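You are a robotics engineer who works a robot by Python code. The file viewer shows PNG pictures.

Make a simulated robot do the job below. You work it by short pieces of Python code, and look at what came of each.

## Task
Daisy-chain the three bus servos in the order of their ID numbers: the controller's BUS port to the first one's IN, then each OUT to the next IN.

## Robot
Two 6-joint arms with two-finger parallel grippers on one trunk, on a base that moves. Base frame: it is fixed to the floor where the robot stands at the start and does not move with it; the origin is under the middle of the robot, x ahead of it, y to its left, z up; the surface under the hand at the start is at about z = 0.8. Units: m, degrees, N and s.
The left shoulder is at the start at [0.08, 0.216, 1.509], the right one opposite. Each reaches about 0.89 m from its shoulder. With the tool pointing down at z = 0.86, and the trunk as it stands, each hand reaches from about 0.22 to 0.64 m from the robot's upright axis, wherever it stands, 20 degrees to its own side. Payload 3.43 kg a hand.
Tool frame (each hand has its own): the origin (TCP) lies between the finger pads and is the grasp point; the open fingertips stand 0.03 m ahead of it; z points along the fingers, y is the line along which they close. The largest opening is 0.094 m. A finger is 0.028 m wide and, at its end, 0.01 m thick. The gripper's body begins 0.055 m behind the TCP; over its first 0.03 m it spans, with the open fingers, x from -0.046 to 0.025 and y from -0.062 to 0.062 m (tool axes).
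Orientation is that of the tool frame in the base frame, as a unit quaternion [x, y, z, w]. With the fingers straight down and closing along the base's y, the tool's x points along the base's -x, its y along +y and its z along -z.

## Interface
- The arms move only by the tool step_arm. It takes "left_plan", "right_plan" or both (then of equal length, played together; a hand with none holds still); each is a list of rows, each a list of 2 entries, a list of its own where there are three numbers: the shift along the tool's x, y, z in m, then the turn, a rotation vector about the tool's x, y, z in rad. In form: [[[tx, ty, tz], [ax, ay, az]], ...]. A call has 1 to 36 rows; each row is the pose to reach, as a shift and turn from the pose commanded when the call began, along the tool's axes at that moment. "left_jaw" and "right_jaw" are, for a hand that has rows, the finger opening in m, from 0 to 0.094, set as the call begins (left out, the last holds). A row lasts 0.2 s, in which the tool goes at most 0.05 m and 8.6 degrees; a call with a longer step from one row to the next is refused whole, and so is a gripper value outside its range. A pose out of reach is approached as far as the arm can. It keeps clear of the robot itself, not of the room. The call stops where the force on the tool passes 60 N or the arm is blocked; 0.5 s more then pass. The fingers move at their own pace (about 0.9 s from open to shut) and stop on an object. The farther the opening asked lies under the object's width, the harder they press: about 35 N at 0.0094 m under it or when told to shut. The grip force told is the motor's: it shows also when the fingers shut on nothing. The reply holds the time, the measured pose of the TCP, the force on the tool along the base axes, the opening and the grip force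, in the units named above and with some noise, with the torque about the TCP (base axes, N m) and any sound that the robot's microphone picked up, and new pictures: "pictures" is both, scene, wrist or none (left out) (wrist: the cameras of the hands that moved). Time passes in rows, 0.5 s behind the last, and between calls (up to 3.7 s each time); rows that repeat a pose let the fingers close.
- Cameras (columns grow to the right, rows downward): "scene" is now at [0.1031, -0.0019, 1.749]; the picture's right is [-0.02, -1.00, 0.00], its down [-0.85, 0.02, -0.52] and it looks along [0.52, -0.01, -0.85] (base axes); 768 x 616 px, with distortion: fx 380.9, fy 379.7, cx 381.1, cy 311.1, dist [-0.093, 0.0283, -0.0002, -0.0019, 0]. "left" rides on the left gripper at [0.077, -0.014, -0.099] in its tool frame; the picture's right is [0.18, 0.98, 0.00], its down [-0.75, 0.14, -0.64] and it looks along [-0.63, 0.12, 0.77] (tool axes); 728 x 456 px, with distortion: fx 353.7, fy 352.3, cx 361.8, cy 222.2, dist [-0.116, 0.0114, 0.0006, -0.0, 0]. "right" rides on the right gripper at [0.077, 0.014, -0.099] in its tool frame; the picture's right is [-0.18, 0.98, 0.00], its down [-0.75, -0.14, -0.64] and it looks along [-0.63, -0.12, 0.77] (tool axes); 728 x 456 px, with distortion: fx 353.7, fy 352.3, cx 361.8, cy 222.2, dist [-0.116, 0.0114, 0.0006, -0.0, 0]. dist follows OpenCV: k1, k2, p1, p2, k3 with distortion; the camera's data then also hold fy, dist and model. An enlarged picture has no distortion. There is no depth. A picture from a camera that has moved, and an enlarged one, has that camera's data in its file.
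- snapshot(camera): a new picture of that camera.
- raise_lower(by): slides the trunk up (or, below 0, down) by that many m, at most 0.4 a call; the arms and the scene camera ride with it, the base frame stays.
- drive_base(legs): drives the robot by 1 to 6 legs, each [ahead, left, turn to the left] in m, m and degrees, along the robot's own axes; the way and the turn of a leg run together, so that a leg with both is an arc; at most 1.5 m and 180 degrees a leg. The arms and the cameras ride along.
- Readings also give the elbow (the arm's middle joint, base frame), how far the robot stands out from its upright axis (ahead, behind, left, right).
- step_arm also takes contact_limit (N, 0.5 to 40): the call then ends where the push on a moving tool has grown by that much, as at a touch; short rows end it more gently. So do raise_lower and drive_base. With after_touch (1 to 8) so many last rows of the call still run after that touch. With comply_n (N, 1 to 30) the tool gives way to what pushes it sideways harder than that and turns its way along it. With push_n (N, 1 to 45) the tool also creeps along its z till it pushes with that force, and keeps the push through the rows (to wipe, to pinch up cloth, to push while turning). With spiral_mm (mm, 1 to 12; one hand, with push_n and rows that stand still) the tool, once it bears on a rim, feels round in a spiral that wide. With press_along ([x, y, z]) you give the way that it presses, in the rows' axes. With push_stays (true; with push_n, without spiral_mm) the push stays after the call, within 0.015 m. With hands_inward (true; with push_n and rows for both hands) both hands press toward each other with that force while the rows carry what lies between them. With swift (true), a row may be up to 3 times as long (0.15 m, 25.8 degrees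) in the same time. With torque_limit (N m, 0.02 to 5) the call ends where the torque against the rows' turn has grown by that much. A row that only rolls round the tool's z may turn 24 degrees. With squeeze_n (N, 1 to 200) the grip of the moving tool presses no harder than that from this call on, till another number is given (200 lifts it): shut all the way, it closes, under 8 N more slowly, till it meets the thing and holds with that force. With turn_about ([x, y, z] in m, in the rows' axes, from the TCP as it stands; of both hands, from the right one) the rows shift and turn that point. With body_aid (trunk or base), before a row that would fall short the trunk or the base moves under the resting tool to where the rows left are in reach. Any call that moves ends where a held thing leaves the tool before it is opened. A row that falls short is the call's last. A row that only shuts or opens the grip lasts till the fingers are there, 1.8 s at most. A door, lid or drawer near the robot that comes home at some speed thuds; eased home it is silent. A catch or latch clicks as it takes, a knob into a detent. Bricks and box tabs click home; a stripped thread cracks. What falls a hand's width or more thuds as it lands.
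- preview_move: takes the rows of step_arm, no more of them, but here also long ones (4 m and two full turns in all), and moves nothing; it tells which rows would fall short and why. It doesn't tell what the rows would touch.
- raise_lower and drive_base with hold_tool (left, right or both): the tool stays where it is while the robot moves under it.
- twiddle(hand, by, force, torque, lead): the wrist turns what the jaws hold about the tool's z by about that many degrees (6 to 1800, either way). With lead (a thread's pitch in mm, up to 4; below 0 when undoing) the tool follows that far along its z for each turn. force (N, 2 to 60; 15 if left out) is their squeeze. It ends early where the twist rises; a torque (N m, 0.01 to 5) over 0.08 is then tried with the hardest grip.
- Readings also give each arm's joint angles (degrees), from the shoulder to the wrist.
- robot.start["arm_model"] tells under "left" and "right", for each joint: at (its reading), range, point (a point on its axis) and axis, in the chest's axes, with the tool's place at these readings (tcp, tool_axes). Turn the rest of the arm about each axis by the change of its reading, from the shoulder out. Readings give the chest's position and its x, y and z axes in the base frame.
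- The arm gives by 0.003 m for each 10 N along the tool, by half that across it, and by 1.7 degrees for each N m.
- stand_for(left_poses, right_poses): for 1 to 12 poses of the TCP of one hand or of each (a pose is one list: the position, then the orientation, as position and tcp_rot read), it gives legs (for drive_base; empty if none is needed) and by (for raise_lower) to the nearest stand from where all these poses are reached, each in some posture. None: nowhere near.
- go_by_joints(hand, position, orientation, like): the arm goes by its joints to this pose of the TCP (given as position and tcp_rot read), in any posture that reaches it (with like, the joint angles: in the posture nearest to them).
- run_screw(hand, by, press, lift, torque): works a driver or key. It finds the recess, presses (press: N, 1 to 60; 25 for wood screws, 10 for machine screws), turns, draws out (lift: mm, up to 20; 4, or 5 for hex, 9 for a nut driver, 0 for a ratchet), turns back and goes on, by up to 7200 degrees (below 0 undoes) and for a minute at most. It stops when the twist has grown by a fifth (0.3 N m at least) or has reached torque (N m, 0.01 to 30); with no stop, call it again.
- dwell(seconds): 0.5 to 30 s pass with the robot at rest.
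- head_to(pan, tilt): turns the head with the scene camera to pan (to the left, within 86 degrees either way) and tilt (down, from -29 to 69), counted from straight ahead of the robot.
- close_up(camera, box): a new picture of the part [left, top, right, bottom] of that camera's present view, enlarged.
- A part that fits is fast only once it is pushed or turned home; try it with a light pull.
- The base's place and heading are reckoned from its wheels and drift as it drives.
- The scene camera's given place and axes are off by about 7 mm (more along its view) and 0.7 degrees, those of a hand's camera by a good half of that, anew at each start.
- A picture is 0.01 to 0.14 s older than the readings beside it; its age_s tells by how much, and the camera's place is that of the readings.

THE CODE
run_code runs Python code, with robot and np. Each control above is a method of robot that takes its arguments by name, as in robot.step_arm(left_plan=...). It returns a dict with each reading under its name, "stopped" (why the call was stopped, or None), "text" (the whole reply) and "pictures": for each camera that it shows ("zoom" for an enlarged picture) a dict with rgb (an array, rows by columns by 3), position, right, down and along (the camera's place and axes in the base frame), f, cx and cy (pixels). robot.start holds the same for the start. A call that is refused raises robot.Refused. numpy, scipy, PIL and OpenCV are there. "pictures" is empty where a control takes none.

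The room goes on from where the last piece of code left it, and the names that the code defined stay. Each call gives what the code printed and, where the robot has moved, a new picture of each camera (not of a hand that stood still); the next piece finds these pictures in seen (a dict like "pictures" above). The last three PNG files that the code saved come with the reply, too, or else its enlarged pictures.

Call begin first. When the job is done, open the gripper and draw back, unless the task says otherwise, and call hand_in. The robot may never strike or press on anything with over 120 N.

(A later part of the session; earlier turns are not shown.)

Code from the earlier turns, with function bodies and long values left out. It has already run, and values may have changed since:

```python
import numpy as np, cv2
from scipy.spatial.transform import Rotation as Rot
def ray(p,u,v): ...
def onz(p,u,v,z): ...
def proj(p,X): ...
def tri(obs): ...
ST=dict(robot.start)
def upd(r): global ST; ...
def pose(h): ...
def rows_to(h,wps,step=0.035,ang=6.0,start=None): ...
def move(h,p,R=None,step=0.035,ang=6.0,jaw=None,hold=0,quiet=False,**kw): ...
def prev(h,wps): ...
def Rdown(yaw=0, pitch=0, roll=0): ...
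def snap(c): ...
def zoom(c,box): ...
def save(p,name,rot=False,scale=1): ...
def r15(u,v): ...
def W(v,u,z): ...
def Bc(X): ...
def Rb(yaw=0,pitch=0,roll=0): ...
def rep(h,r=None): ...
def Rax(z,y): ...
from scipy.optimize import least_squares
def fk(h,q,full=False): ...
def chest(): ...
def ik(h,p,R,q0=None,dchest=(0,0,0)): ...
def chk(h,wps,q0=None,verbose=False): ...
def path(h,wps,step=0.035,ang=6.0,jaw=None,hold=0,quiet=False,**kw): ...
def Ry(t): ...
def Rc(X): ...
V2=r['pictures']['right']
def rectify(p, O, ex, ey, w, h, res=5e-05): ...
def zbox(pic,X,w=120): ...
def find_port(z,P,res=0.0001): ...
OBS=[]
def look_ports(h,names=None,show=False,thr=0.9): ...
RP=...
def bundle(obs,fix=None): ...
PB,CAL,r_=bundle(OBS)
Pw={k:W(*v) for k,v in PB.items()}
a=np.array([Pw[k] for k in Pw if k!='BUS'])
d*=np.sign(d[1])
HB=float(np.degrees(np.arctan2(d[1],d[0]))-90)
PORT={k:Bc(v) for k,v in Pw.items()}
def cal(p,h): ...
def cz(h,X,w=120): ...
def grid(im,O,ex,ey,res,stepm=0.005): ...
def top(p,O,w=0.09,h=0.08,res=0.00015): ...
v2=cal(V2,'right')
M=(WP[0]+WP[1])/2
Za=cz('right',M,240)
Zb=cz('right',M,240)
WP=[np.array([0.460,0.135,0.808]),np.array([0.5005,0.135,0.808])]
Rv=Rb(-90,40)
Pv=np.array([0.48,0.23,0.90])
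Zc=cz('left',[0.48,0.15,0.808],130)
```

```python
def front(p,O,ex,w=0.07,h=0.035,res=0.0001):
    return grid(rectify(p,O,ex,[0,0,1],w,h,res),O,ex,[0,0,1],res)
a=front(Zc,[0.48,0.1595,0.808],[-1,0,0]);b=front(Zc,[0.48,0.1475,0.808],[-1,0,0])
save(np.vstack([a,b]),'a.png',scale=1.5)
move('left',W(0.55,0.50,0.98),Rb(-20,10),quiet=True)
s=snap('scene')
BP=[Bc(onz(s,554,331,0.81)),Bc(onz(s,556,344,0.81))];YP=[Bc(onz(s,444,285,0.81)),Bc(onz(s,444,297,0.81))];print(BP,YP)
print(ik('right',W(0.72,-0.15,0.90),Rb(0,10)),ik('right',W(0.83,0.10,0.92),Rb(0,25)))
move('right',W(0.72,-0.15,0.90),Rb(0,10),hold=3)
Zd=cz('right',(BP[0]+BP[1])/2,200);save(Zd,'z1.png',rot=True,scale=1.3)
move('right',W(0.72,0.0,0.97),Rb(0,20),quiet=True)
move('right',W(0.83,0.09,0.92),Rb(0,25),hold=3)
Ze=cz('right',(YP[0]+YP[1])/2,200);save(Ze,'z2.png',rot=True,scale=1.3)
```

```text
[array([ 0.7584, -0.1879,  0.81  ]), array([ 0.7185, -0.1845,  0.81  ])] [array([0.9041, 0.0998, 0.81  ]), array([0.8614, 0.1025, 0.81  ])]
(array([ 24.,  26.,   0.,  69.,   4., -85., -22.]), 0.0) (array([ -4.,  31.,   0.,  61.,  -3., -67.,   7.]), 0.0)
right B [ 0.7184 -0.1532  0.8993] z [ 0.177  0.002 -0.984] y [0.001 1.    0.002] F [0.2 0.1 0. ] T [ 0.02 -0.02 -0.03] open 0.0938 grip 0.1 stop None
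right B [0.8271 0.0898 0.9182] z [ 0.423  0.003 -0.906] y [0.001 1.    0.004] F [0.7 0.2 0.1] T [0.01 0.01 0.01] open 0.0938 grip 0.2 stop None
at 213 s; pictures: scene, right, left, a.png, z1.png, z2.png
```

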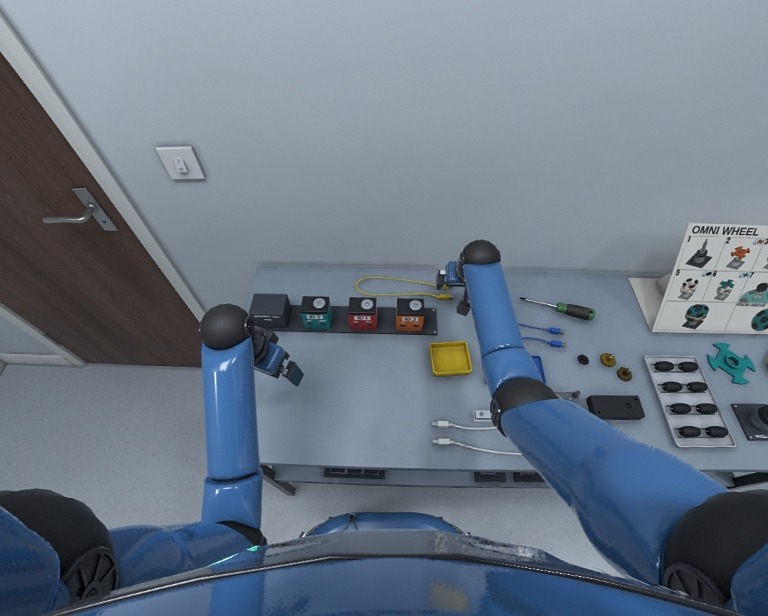

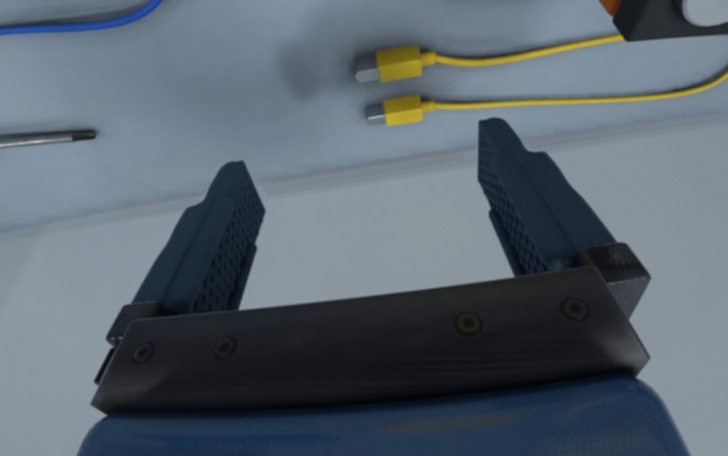

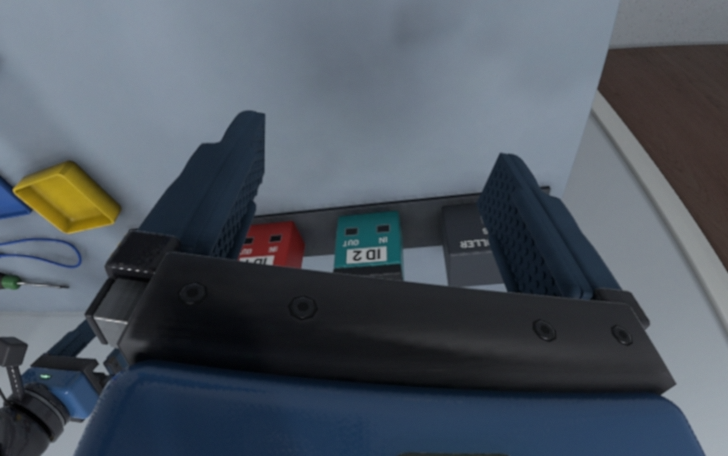

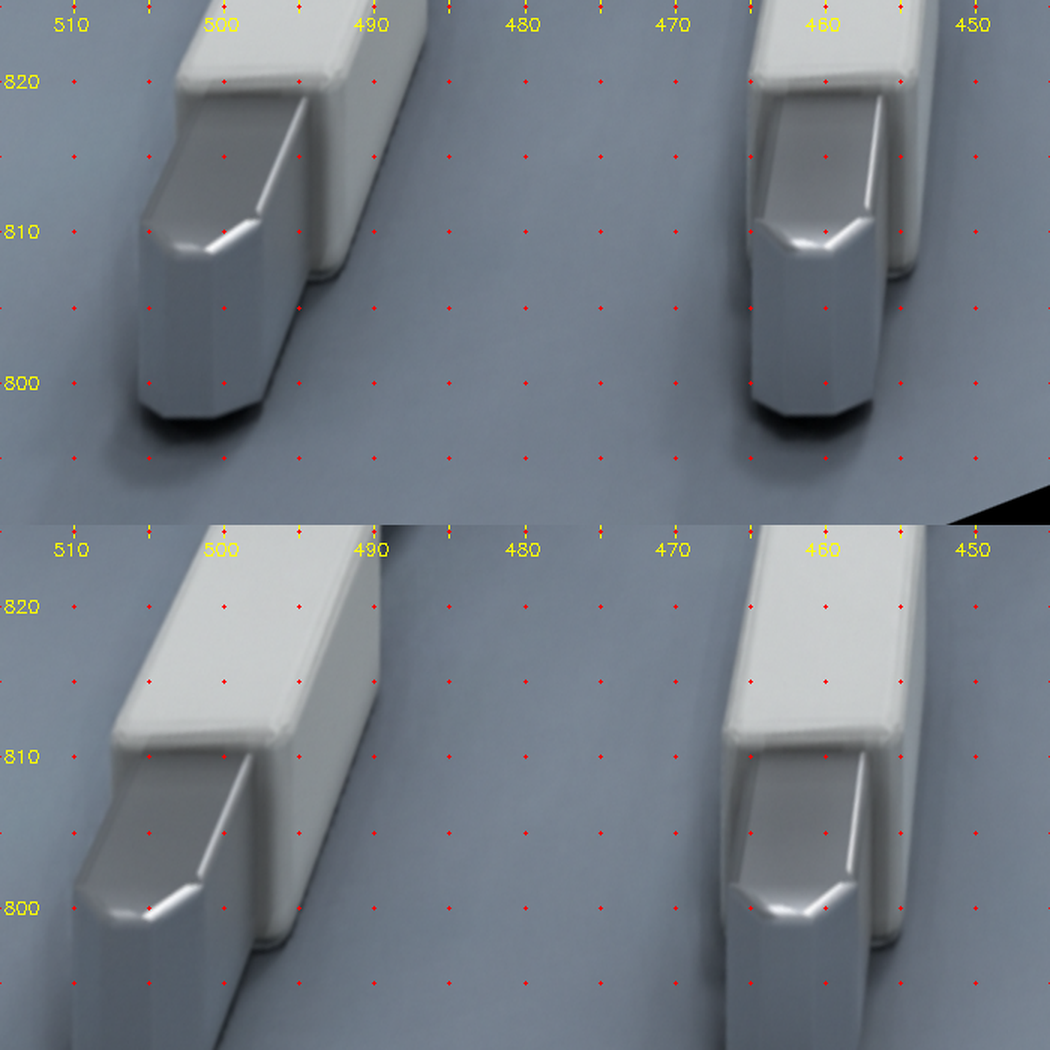

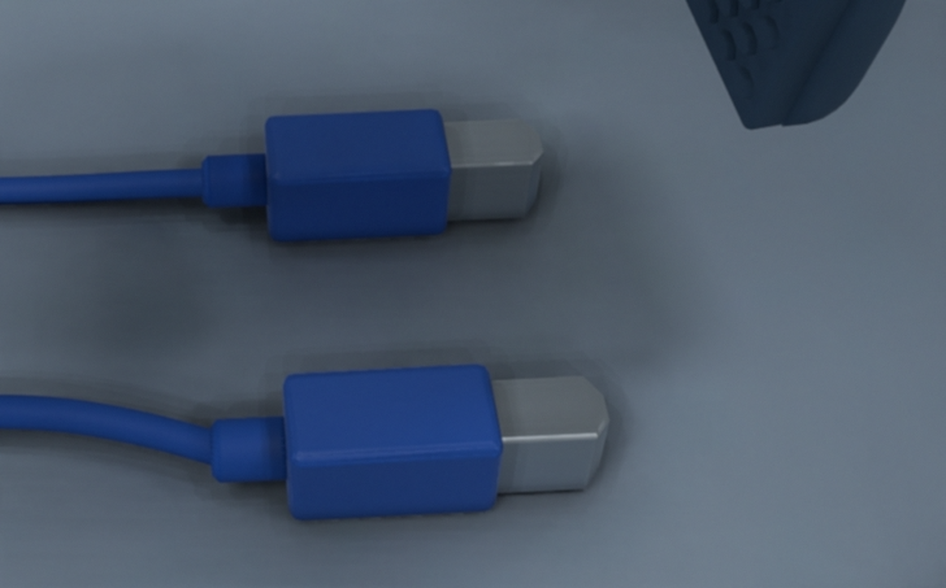

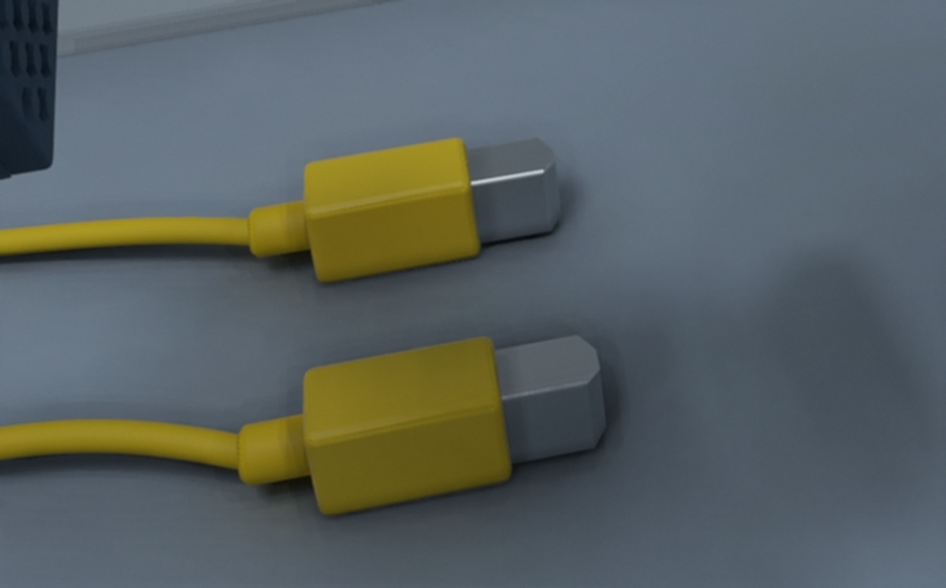

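```python
move('right',W(0.62,0.10,1.0),Rb(30,20),quiet=True)
move('left',W(0.60,0.36,0.93),Rb(0,0),jaw=0.012,hold=3)
print(ik('right',W(0.60,0.24,0.97),Rb(80,35)))
move('right',W(0.60,0.24,0.97),Rb(80,35),hold=3)
r=upd(robot.dwell(seconds=0.5))
p,R=pose('left');pl=Bc(p)
Zf=cz('right',pl,260)
ex=Bc(R.apply([1,0,0]));ez=Bc(R.apply([0,0,1]));ey=Bc(R.apply([0,1,0]))
def toolview(z,h,off,ax1,ax2,w=0.07,hh=0.09,res=0.00012,ctr=(0,0,0)):
    p,R=pose(h);A=[Bc(R.apply(e)) for e in np.eye(3)]
    f=lambda t:t[0]*A[0]+t[1]*A[1]+t[2]*A[2]
    c=np.array(ctr)+np.array(off)
    return grid(rectify(z,Bc(p)+f(c),f(ax1),f(ax2),w,hh,res),c,ax1,ax2,res)
a=toolview(Zf,'left',[0,-0.006,0],[1,0,0],[0,0,-1]);b=toolview(Zf,'left',[0,-0.016,0],[1,0,0],[0,0,-1])
save(np.hstack([a,b]),'a.png')
```

```text
left B [0.6005 0.3605 0.9294] z [-0.002 -0.    -1.   ] y [ 0.002  1.    -0.   ] F [ 0.4  0.4 -0.1] T [0.02 0.01 0.01] open 0.0125 grip 0.1 stop None
(array([-11.,   5.,   0., 105.,  32., -94., -61.]), 0.0)
right B [0.6006 0.2419 0.9702] z [ 0.103  0.562 -0.821] y [-0.984  0.18   0.   ] F [0.6 0.8 0.1] T [-0.    0.03  0.01] open 0.0938 grip 0.0 stop None
at 220 s; pictures: scene, right, left, a.png
```

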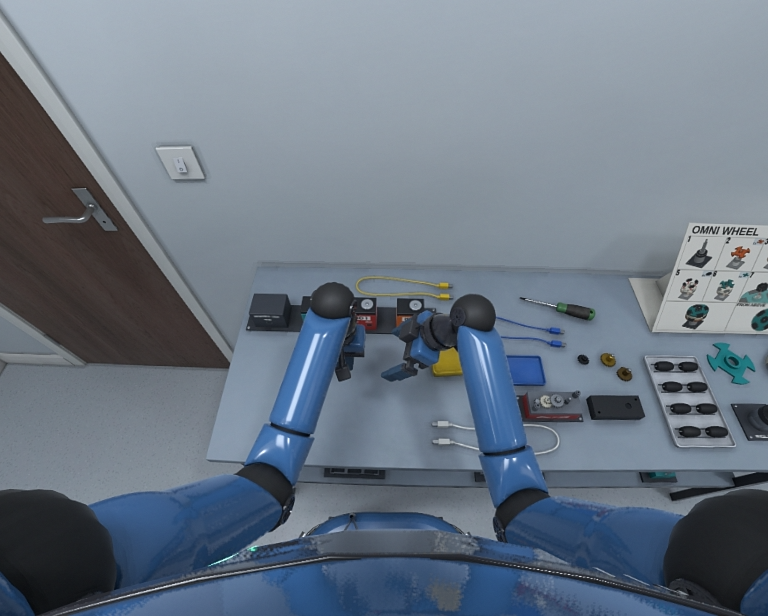

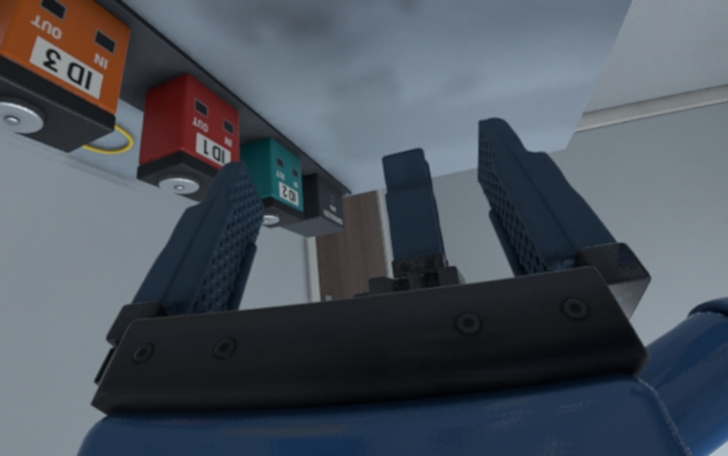

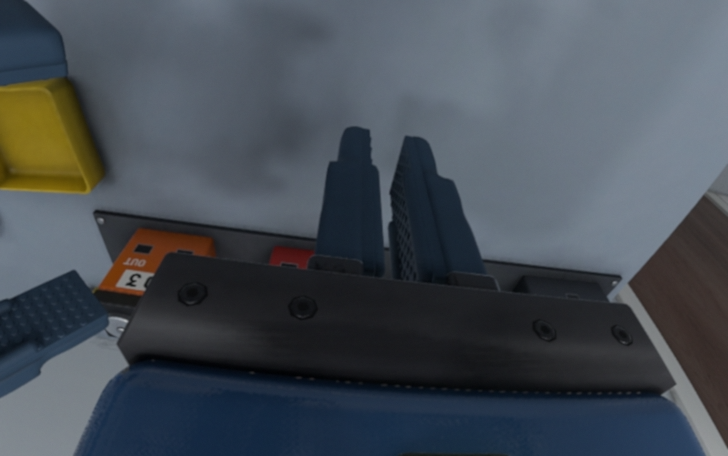

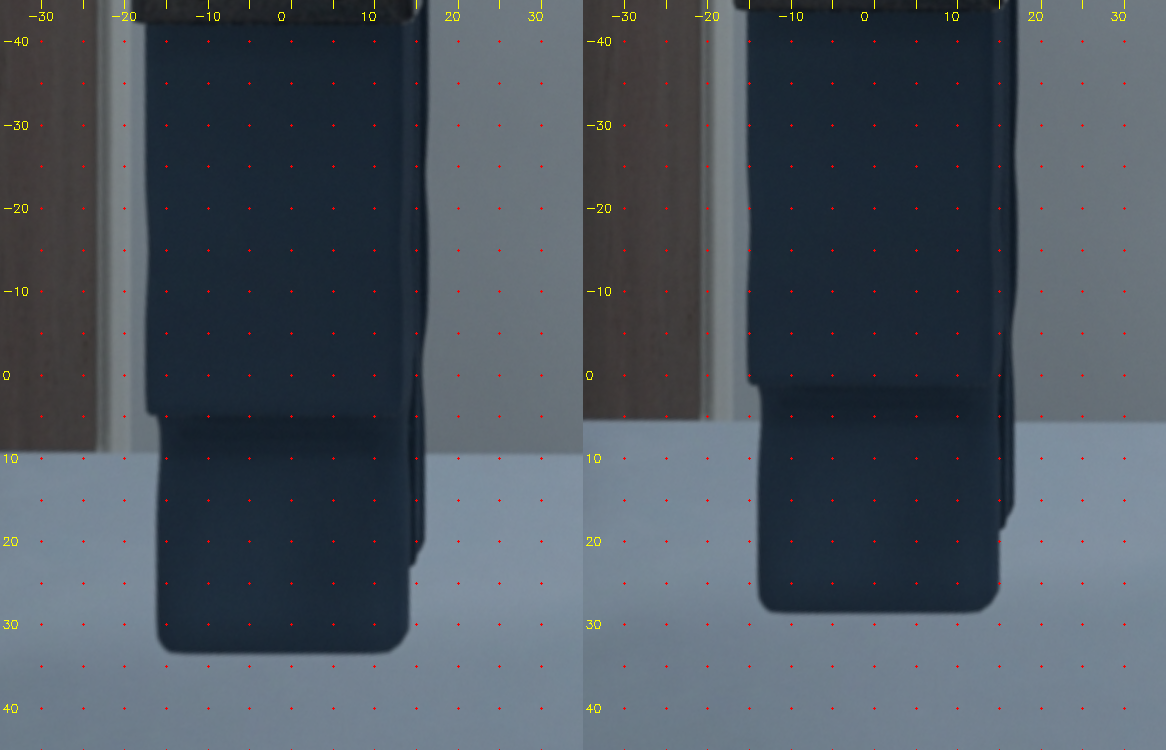

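```python
move('left',W(0.58,0.56,1.0),Rb(0,10),jaw=0.04,quiet=True)
r=upd(robot.raise_lower(by=-0.04));print(ST['chest position'])
Rp1=Rb(90,0)
print(ik('right',W(0.4605,0.1645,0.83),Rp1))
move('right',W(0.4605,0.1645,0.92),Rp1,jaw=0.03,quiet=True)
r=move('right',W(0.4605,0.1645,0.86),Rp1,hold=3)
Za=cz('right',[0.46,0.145,0.81],160)
save(top(Za,[0.47,0.145,0.814],0.09,0.07,0.0001),'a.png')
```

```text
[0.2014, 0.1994, 1.3829]
(array([-24., -12.,   0., 111.,   0., -99., -64.]), 0.0)
right B [0.4613 0.1629 0.8627] z [-0.004  0.001 -1.   ] y [-1.    -0.005  0.004] F [ 0.   0.  -0.8] T [ 0.01  0.01 -0.02] open 0.0303 grip 0.1 stop None
at 226 s; pictures: scene, right, left, a.png
```

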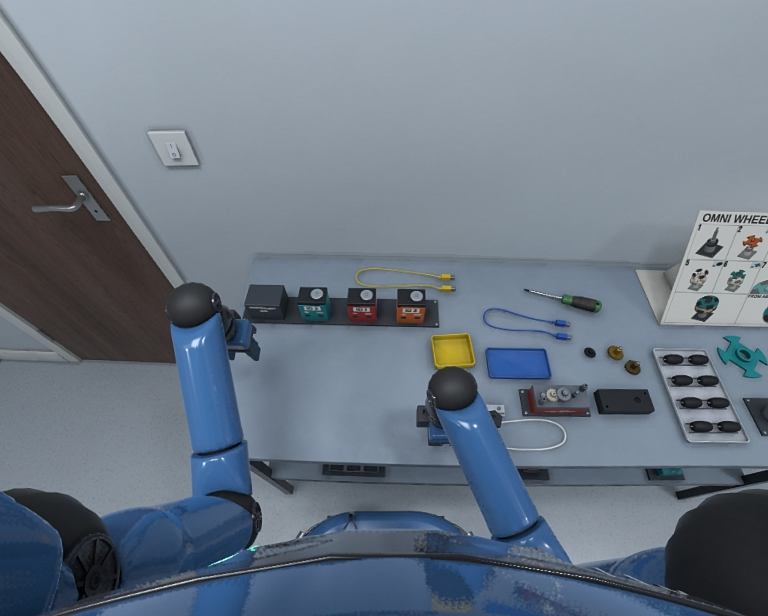

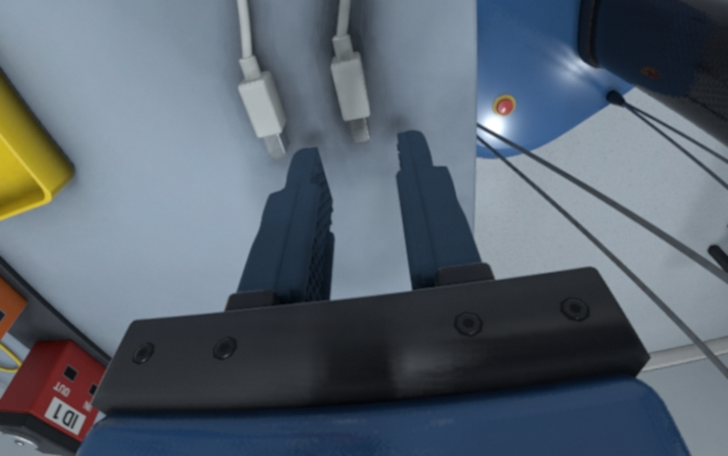

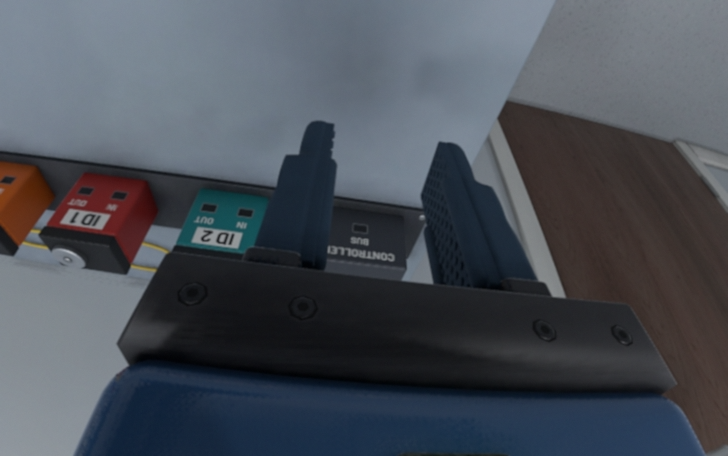

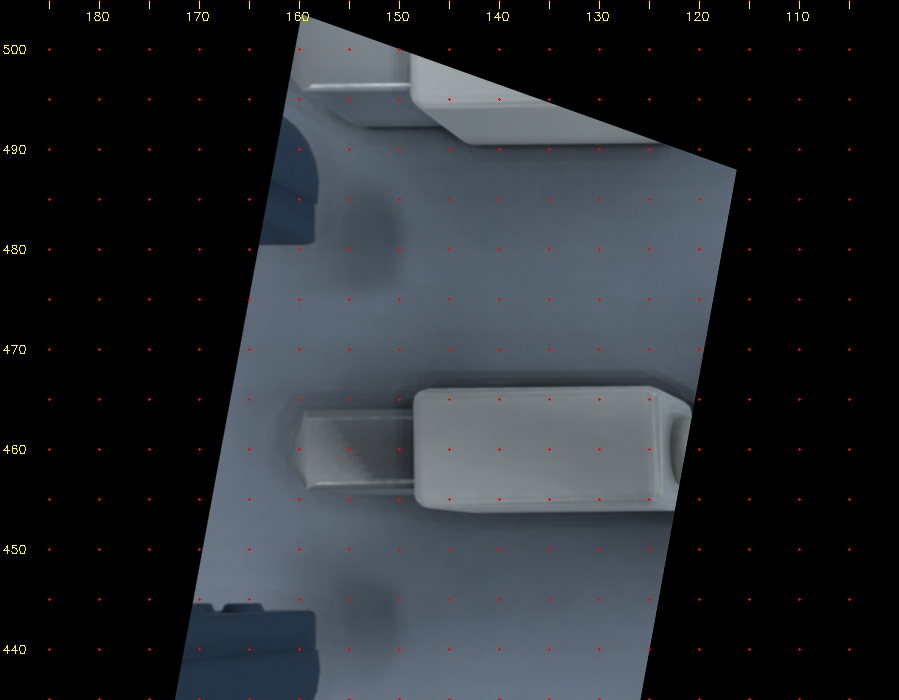

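```python
def settle(n=3):
    acc={h:([],[],[],[]) for h in('left','right')}
    for i in range(n):
        r=upd(robot.dwell(seconds=0.5))
        for h in acc:
            acc[h][0].append(r[h+'_position']);acc[h][1].append(r[h+'_tcp_rot']);acc[h][2].append(r[h+'_ft_force']);acc[h][3].append(r[h+'_ft_torque'])
    for h in acc:
        ST[h+'_position']=np.mean(acc[h][0],0);ST[h+'_tcp_rot']=Rot.from_quat(acc[h][1]).mean().as_quat()
        ST[h+'_ft_force']=np.mean(acc[h][2],0);ST[h+'_ft_torque']=np.mean(acc[h][3],0)
    return acc
def goto(h,p,R,step=0.03,ang=6,jaw=None,tol=0.0005,it=2,**kw):
    r=move(h,p,R,step,ang,jaw=jaw,hold=1,quiet=True,**kw)
    if r['stopped']:return r
    for i in range(it+1):
        settle(3);pp,RR=pose(h)
        e=np.linalg.norm(pp-p);ea=np.degrees((RR.inv()*R).magnitude())
        if (e<tol and ea<0.4) or i==it or e>0.012:break
        r=move(h,p,R,quiet=True,hold=1)
        if r['stopped']:return r
    rep(h);return r
a=settle(8);print(np.std(a['right'][0],0),np.std(a['right'][2],0),np.mean(a['right'][2],0))
goto('right',W(0.4603,0.1645,0.84),Rp1)
r=move('right',W(0.4603,0.1645,0.822),Rp1,step=0.002,contact_limit=3)
settle();rep('right')
```

```text
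[0. 0. 0.] [0.6364 0.4796 0.4146] [-0.05   0.1    0.125]
right B [0.4601 0.1644 0.8391] z [-0.004  0.001 -1.   ] y [-1.    -0.005  0.004] F [-0.1  0.3  0.3] T [-0.01  0.01  0.01] open 0.0303 grip 0.1 stop None
right B [0.4604 0.1633 0.8296] z [-0.003  0.002 -1.   ] y [-1.    -0.005  0.003] F [ 0.5 -0.9  0.5] T [-0.04  0.01 -0.03] open 0.0303 grip 0.1 stop stopped in row 8 (right hand): the force on the tool changed by as much as was asked; the commanded pose now lies on the row's line, as far along as the tool got
right B [0.4619 0.165  0.8304] z [-0.003  0.002 -1.   ] y [-1.    -0.005  0.003] F [-0.2 -0.4  1. ] T [-0.01 -0.01 -0.04] open 0.0303 grip 0.0 stop None
at 240 s; pictures: scene, right
```

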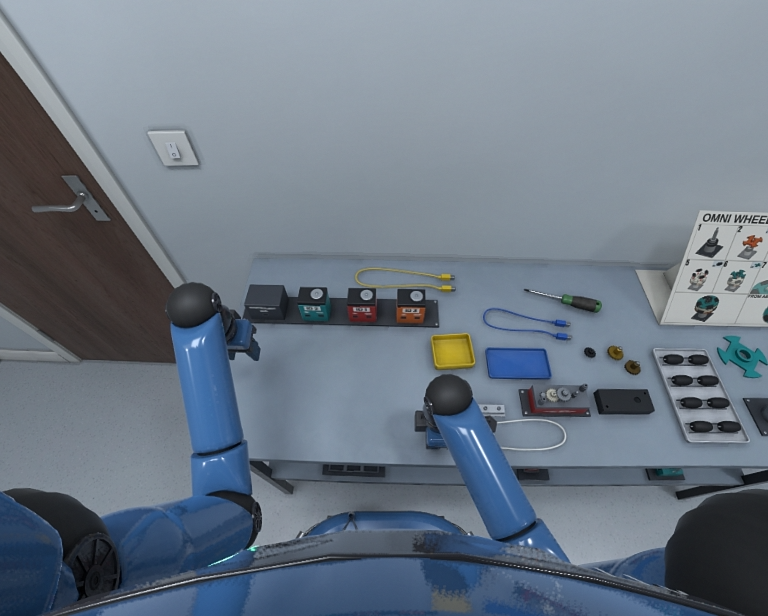

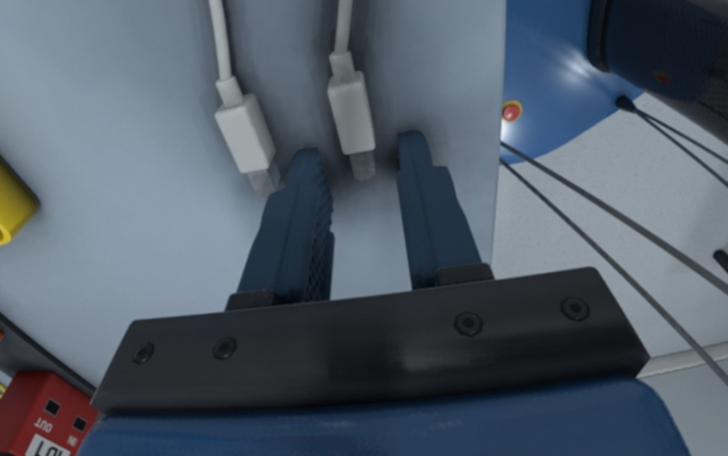

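```python
CMD={}
def resync(h):
    p,R=pose(h);CMD[h]=[p.copy(),R,1.0,1.0]
for h in('left','right'):resync(h)
def fuse(h):
    p,R=pose(h);c=CMD[h]
    if np.linalg.norm(p-c[0])>0.006 or (c[1].inv()*R).magnitude()>0.04:
        print('  !! off track',h,Bc(p-c[0]),np.degrees((c[1].inv()*R).magnitude()));return False
    k=c[2]/(c[2]+1);c[0]=c[0]+k*(p-c[0]);c[2]*=(1-k)
    k=c[3]/(c[3]+1);c[1]=c[1]*Rot.from_rotvec(k*(c[1].inv()*R).as_rotvec());c[3]*=(1-k)
    return True
def go(h,wps,R=None,step=0.03,ang=6,jaw=None,hold=2,quiet=False,free=True,**kw):
    if not isinstance(wps,list): wps=[(wps,R)]
    wps=[(W(*p),R_) for p,R_ in wps]
    rows=rows_to(h,wps,step,ang,start=(CMD[h][0],CMD[h][1]));rows+=[rows[-1]]*hold
    p0,R0=CMD[h][:2]
    ab=[(p0+R0.apply(t),R0*Rot.from_rotvec(w)) for t,w in rows]
    for i in range(0,len(ab),36):
        p0,R0=CMD[h][:2];ch=ab[i:i+36]
        a={h+'_plan':[[R0.inv().apply(p-p0).tolist(),(R0.inv()*R_).as_rotvec().tolist()] for p,R_ in ch]}
        if jaw is not None:a[h+'_jaw']=float(jaw)
        r=upd(robot.step_arm(**a,**kw))
        if r['stopped']:
            st=r['stopped'];upd(robot.dwell(seconds=0.5));ST['stopped']=st;resync(h);rep(h);return r
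        d=np.linalg.norm(ch[-1][0]-p0);da=(R0.inv()*ch[-1][1]).magnitude()
        CMD[h][0],CMD[h][1]=ch[-1];CMD[h][2]+=0.02+(d/0.15)**2+(da/1.0)**2;CMD[h][3]+=0.02+(da/1.0)**2
    if free and not fuse(h): resync(h);print(r['text'][:200] if 'short' in r['text'] else '')
    if not quiet: rep(h)
    return r
def cur(h): return Bc(CMD[h][0]),CMD[h][1]
def grip(h,jaw,n=5,**kw):
    r=upd(robot.step_arm(**{h+'_plan':[[[0,0,0],[0,0,0]]]*n,h+'_jaw':float(jaw)},**kw));rep(h);return r
go('right',np.array([0.4603,0.1645,0.8335]),Rp1)
go('right',np.array([0.4603,0.1645,0.8315]),Rp1)
grip('right',0.012);grip('right',0.0)
r=go('right',np.array([0.4603,0.175,0.86]),Rp1,step=0.01,pictures='wrist')
```

```text
right B [0.4586 0.1632 0.8327] z [ 0.004 -0.001 -1.   ] y [-1.     0.002 -0.004] F [-0.5 -1.  -0.5] T [-0.02  0.   -0.02] open 0.0303 grip 0.2 stop None
right B [0.4606 0.1653 0.832 ] z [ 0.004 -0.001 -1.   ] y [-1.     0.002 -0.004] F [-0.1 -0.   0.3] T [ 0.01  0.04 -0.01] open 0.0303 grip 0.1 stop None
right B [0.4607 0.1654 0.8318] z [ 0.004 -0.001 -1.   ] y [-1.     0.002 -0.004] F [-0.2 -0.8 -0.2] T [-0.01 -0.   -0.01] open 0.0123 grip 0.1 stop None
right B [0.4608 0.1654 0.8324] z [ 0.004 -0.001 -1.   ] y [-1.     0.002 -0.004] F [-0.2 -0.9  0.8] T [-0.03  0.01 -0.03] open 0.0069 grip 35.2 stop None
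right B [0.4611 0.1738 0.8601] z [-0.004  0.001 -1.   ] y [-1.     0.005  0.004] F [ 0.2 -0.3 -0.4] T [-0.   -0.02  0.  ] open 0.0069 grip 34.9 stop None
at 246 s; pictures: scene, right
```

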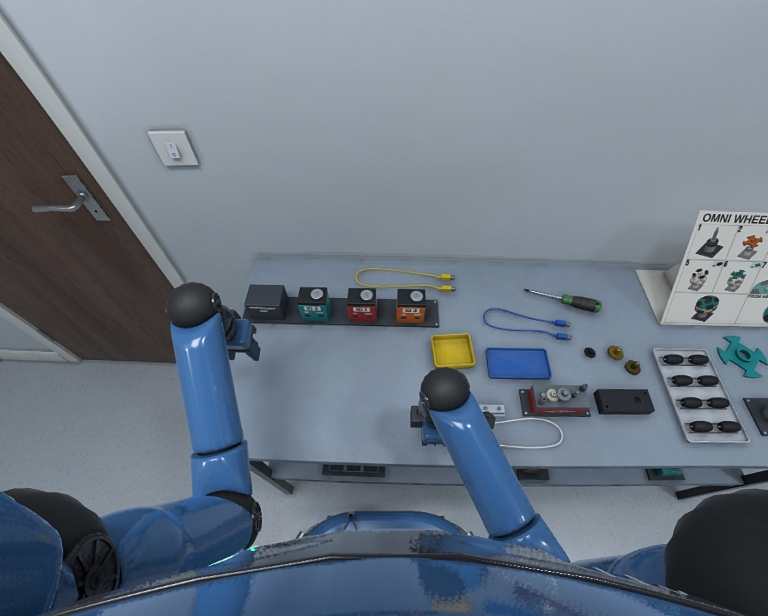

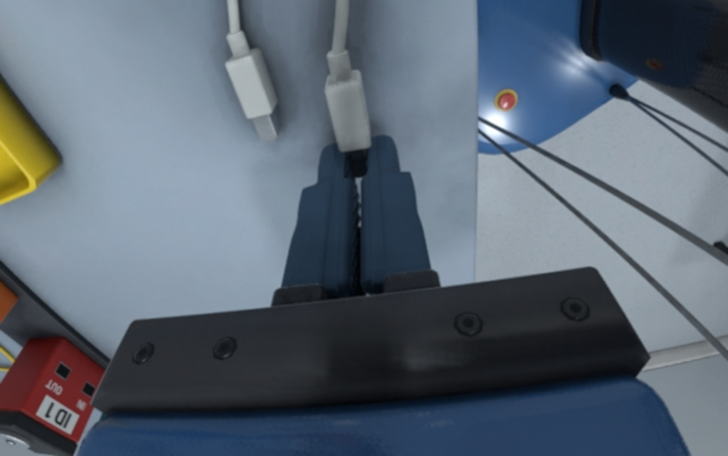

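```python
r=go('right',[(np.array([0.46,0.26,0.88]),Rb(90,0)),(np.array([0.50,0.36,0.90]),Rb(70,0))],step=0.02,pictures='both')
z=zoom('scene',[250,270,610,490])
```

```text
right B [0.4993 0.3601 0.9009] z [ 0.003 -0.    -1.   ] y [-0.94   0.341 -0.003] F [ 0.1  0.6 -0.5] T [-0.02  0.    0.01] open 0.0069 grip 35.1 stop None
at 250 s; pictures: scene, right, 323_zoom.png
```

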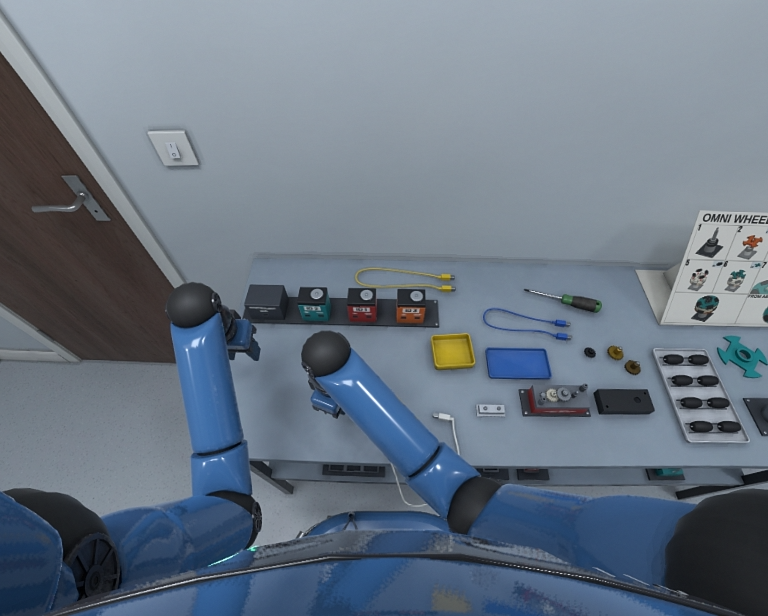

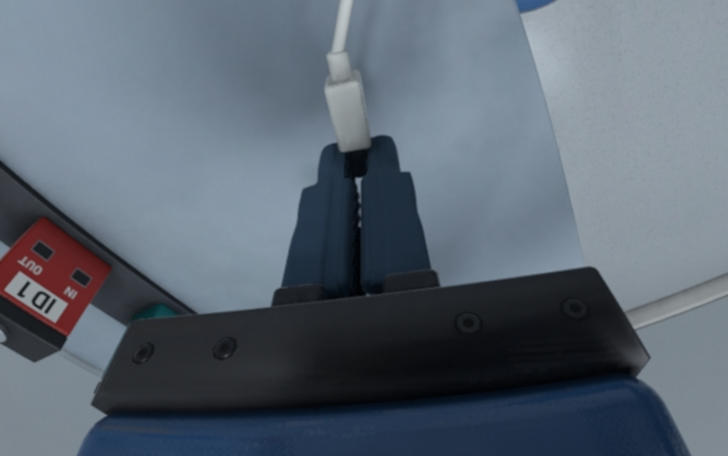

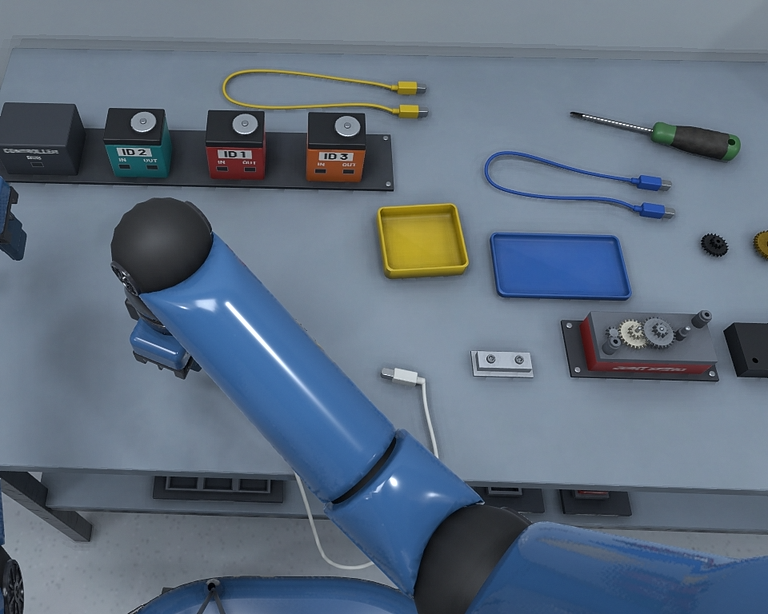

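```python
r=go('right',[(np.array([0.62,0.38,0.92]),Rb(30,0)),(np.array([0.64,0.40,0.95]),Rb(0,0))],step=0.02)
for rl in (45,-45): print(rl,Bc(Rb(0,0,rl).apply([0,0,1])))
HP=np.array([0.62,0.34,0.95])
for a in (45,55):
    print(a,ik('right',W(*HP),Rb(0,0,a)),ik('left',W(*HP),Rb(0,15,a-90)))
```

```text
right B [0.6413 0.3988 0.9499] z [-0.001 -0.006 -1.   ] y [ 0.004  1.    -0.006] F [-0.3  0.5  0.2] T [-0.05 -0.01  0.  ] open 0.0069 grip 34.9 stop None
45 [ 0.      0.7071 -0.7071]
-45 [-0.     -0.7071 -0.7071]
45 (array([-19.,  14.,   0.,  93.,  42., -88.,  26.]), 0.0) (array([ -1.,   3.,   0., 105.,  43., -89.,  12.]), 0.0)
55 (array([-16.,  12.,   0.,  90.,  52., -83.,  20.]), 0.0) (array([ -5.,   4.,   0., 108.,  33., -92.,  15.]), 0.0)
at 253 s; pictures: scene, right
```

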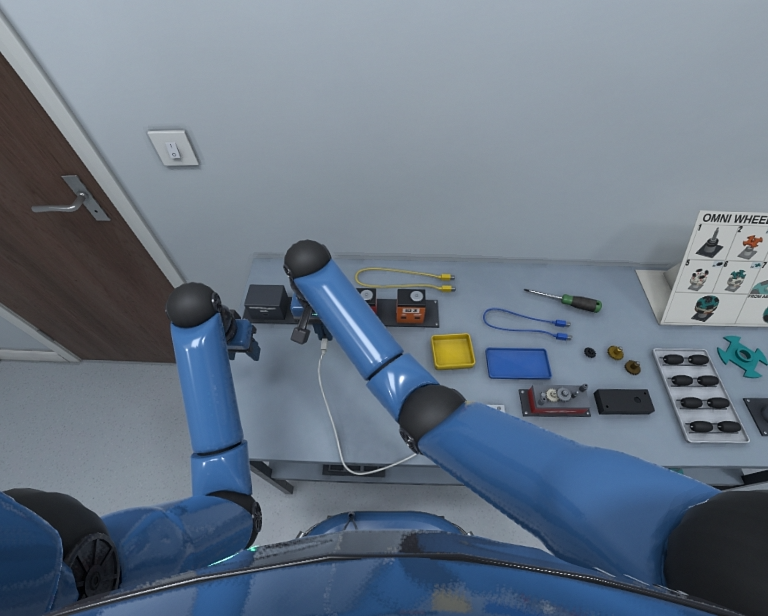

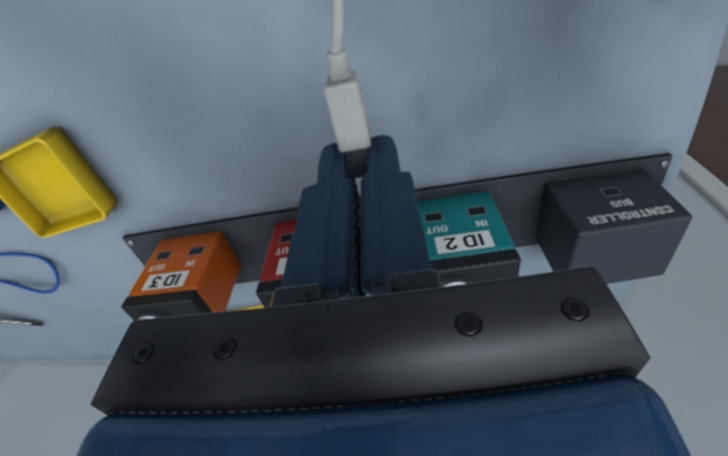

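```python
def bv(R,v): return Bc(R.apply(v))
PHI=15
# plug pose: front-face centre Pf (bench) and frame Rp (= tool frame of an unpitched final grip)
def F_from_plug(Pf,Rp,phi=PHI,gap=0.003,below=0.008):
    RF=Rp*Rot.from_euler('y',-phi,degrees=True)
    corner=Pf+bv(Rp,[gap,0,below])
    return corner-bv(RF,[-0.014,0,0.03]),RF
print(bv(Rb(0,0,0)*Rot.from_euler('y',-15,degrees=True),[0,0,1]),bv(Rb(0,15,0),[0,0,1]))
Pf=np.array([0.63,0.40,0.93]);RH=Rb(0,0,45);Rp=Rb(0,0,-45)
inH=np.array([0.016,0,0.0248])
go('right',Pf-bv(RH,inH),RH)
PF,RF=F_from_plug(Pf,Rp)
print(PF,ik('left',W(*PF),RF))
r=go('left',[(PF-bv(RF,[0,0,0.09]),RF),(PF-bv(RF,[0,0,0.04]),RF)],jaw=0.04,pictures='both')
Z1=cz('left',Pf,150);Z2=cz('right',Pf,150)
def plugview(z,Pf,Rp,face,w=0.07,hh=0.04,res=0.0001):
    # face 'top': plane 6 mm above the axis (wide face); 'sideL/R': narrow faces. horizontal axis = along plug, forward to the right
    f=bv(Rp,[-1,0,0]);up=bv(Rp,[0,0,-1]);lf=bv(Rp,[0,1,0])
    n,ey,d={'top':(up,lf,0.006),'R':(-lf,up,0.007),'L':(lf,up,0.007)}[face]
    im=rectify(z,Pf+n*d-f*0.008,f,ey,w,hh,res)
    im=grid(im,[-0.008,0,0],[1,0,0],[0,1,0],res)
    ny,nx=im.shape[:2];hw={'top':0.007,'R':0.006,'L':0.006}[face]
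    P=lambda a,b:(int(round((a+0.008)/res+(nx-1)/2)),int(round(-b/res+(ny-1)/2)))
    cv2.rectangle(im,P(-0.024,hw),P(0,-hw),(0,255,0),1)
    return im
save(np.vstack([plugview(Z1,Pf,Rp,'top'),plugview(Z2,Pf,Rp,'R')]),'a.png',scale=1.2)
```

```text
[ 0.2588 -0.     -0.9659] [ 0.2588 -0.     -0.9659]
right B [0.6458 0.3834 0.9473] z [ 0.004  0.709 -0.705] y [-0.002  0.705  0.709] F [-0.3 -0.1  0.2] T [ 0.02 -0.02  0.01] open 0.0069 grip 34.7 stop None
[0.6057 0.4123 0.9423] (array([ 11.,   2.,   0., 105.,  47., -96.,   4.]), 0.0)
left B [0.598  0.4395 0.9699] z [ 0.254 -0.682 -0.686] y [ 0.002  0.709 -0.705] F [-0.8  0.8  0.8] T [-0.02 -0.01  0.02] open 0.0407 grip 0.1 stop None
at 257 s; pictures: scene, right, left, a.png
```

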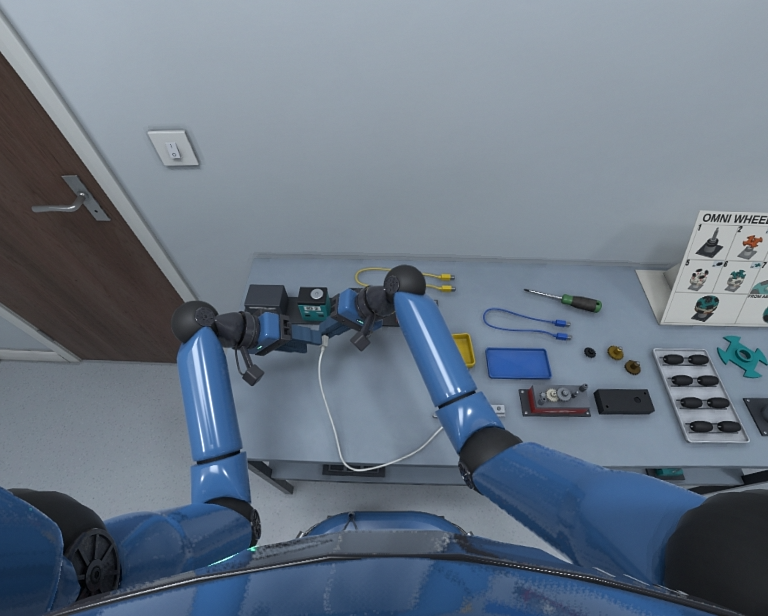

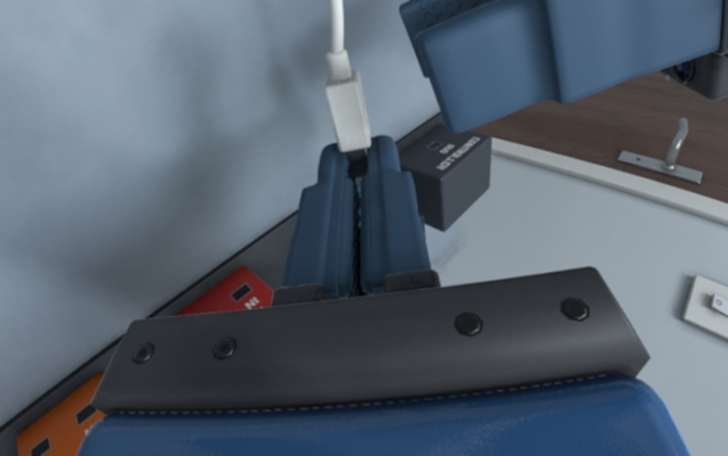

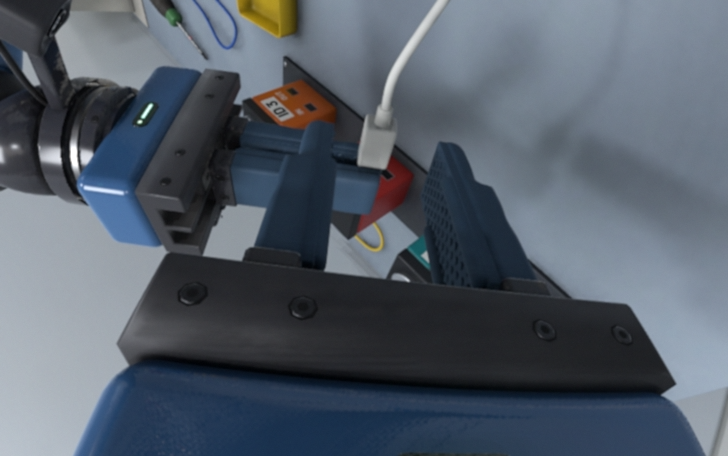

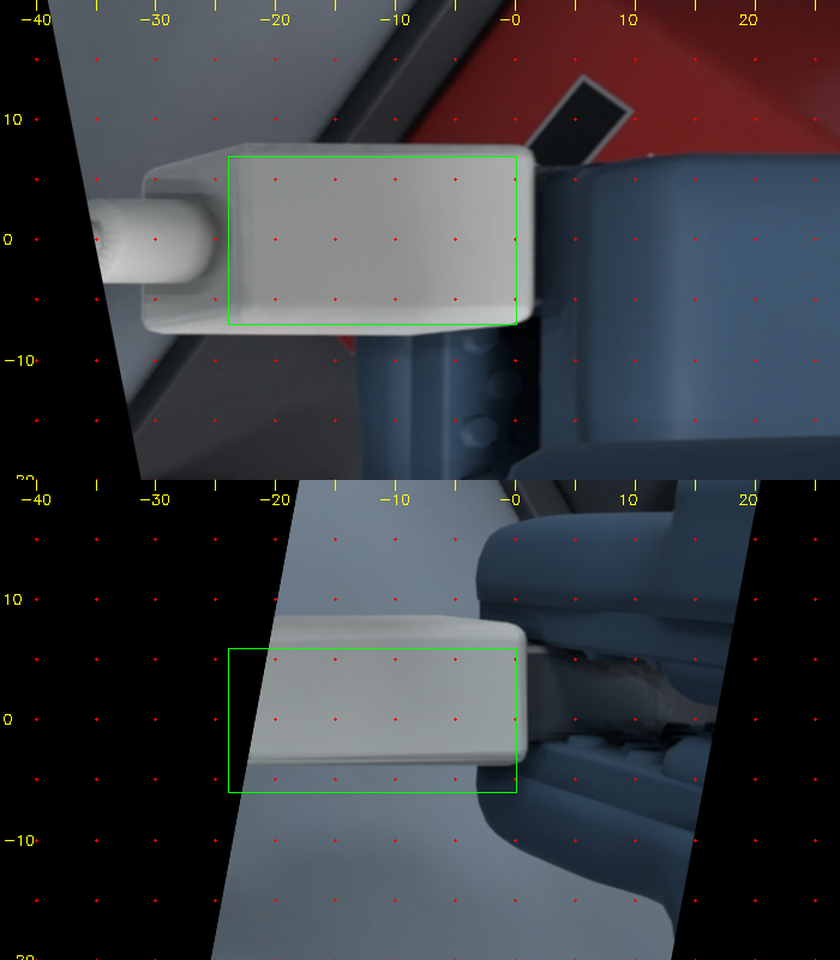

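```python
def camtool(h):
    s=1 if h=='right' else -1
    pic=snap(h);A=np.stack([pic['right'],pic['down'],pic['along']],1)
    p,R=CMD[h][:2];pm,Rm=pose(h)
    return R.inv().apply(pic['position']-p),Rm.inv().apply(pic['position']-pm),(R.inv()*Rot.from_matrix(A)).as_euler('xyz',degrees=True),(Rm.inv()*Rot.from_matrix(A)).as_euler('xyz',degrees=True)
for d in (0.04,0.03,0.02,0.01,0.0):
    go('left',PF-bv(RF,[0,0,d]),RF,quiet=True,contact_limit=4)
    print(*camtool('left'))
rep('left');rep('right')
Z1=cz('left',Pf,150);Z2=cz('right',Pf,250)
save(Z1,'z1.png');save(Z2,'z2.png')
```

```text
[ 0.0775 -0.0145 -0.0983] [ 0.0774 -0.0143 -0.098 ] [-40.0614   0.1496  79.2688] [-39.9533   0.0472  79.4377]
[ 0.0775 -0.015  -0.0979] [ 0.0774 -0.0142 -0.0978] [-40.0678   0.1196  79.2487] [-39.9419   0.0005  79.4452]
[ 0.0788 -0.0129 -0.0992] [ 0.0785 -0.0145 -0.0983] [-40.0393  -0.1543  79.5887] [-39.9478   0.0273  79.5223]
[ 0.0787 -0.0134 -0.0998] [ 0.0777 -0.0138 -0.1   ] [-40.0423  -0.2137  79.5654] [-39.9469  -0.0243  79.4961]
[ 0.0774 -0.0145 -0.0992] [ 0.0767 -0.0151 -0.0986] [-40.1139  -0.1349  79.5168] [-40.0161   0.0596  79.4458]
left B [0.6049 0.413  0.9426] z [ 0.262 -0.685 -0.68 ] y [ 0.002  0.705 -0.709] F [-0.7  0.6 -0.1] T [-0.02  0.02  0.01] open 0.0407 grip 0.0 stop None
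right B [0.6457 0.3835 0.9472] z [ 0.005  0.706 -0.708] y [-0.001  0.708  0.706] F [-0.7 -0.7  0.5] T [-0.01 -0.03  0.  ] open 0.0069 grip 34.9 stop None
at 262 s; pictures: scene, left, z1.png, z2.png
```

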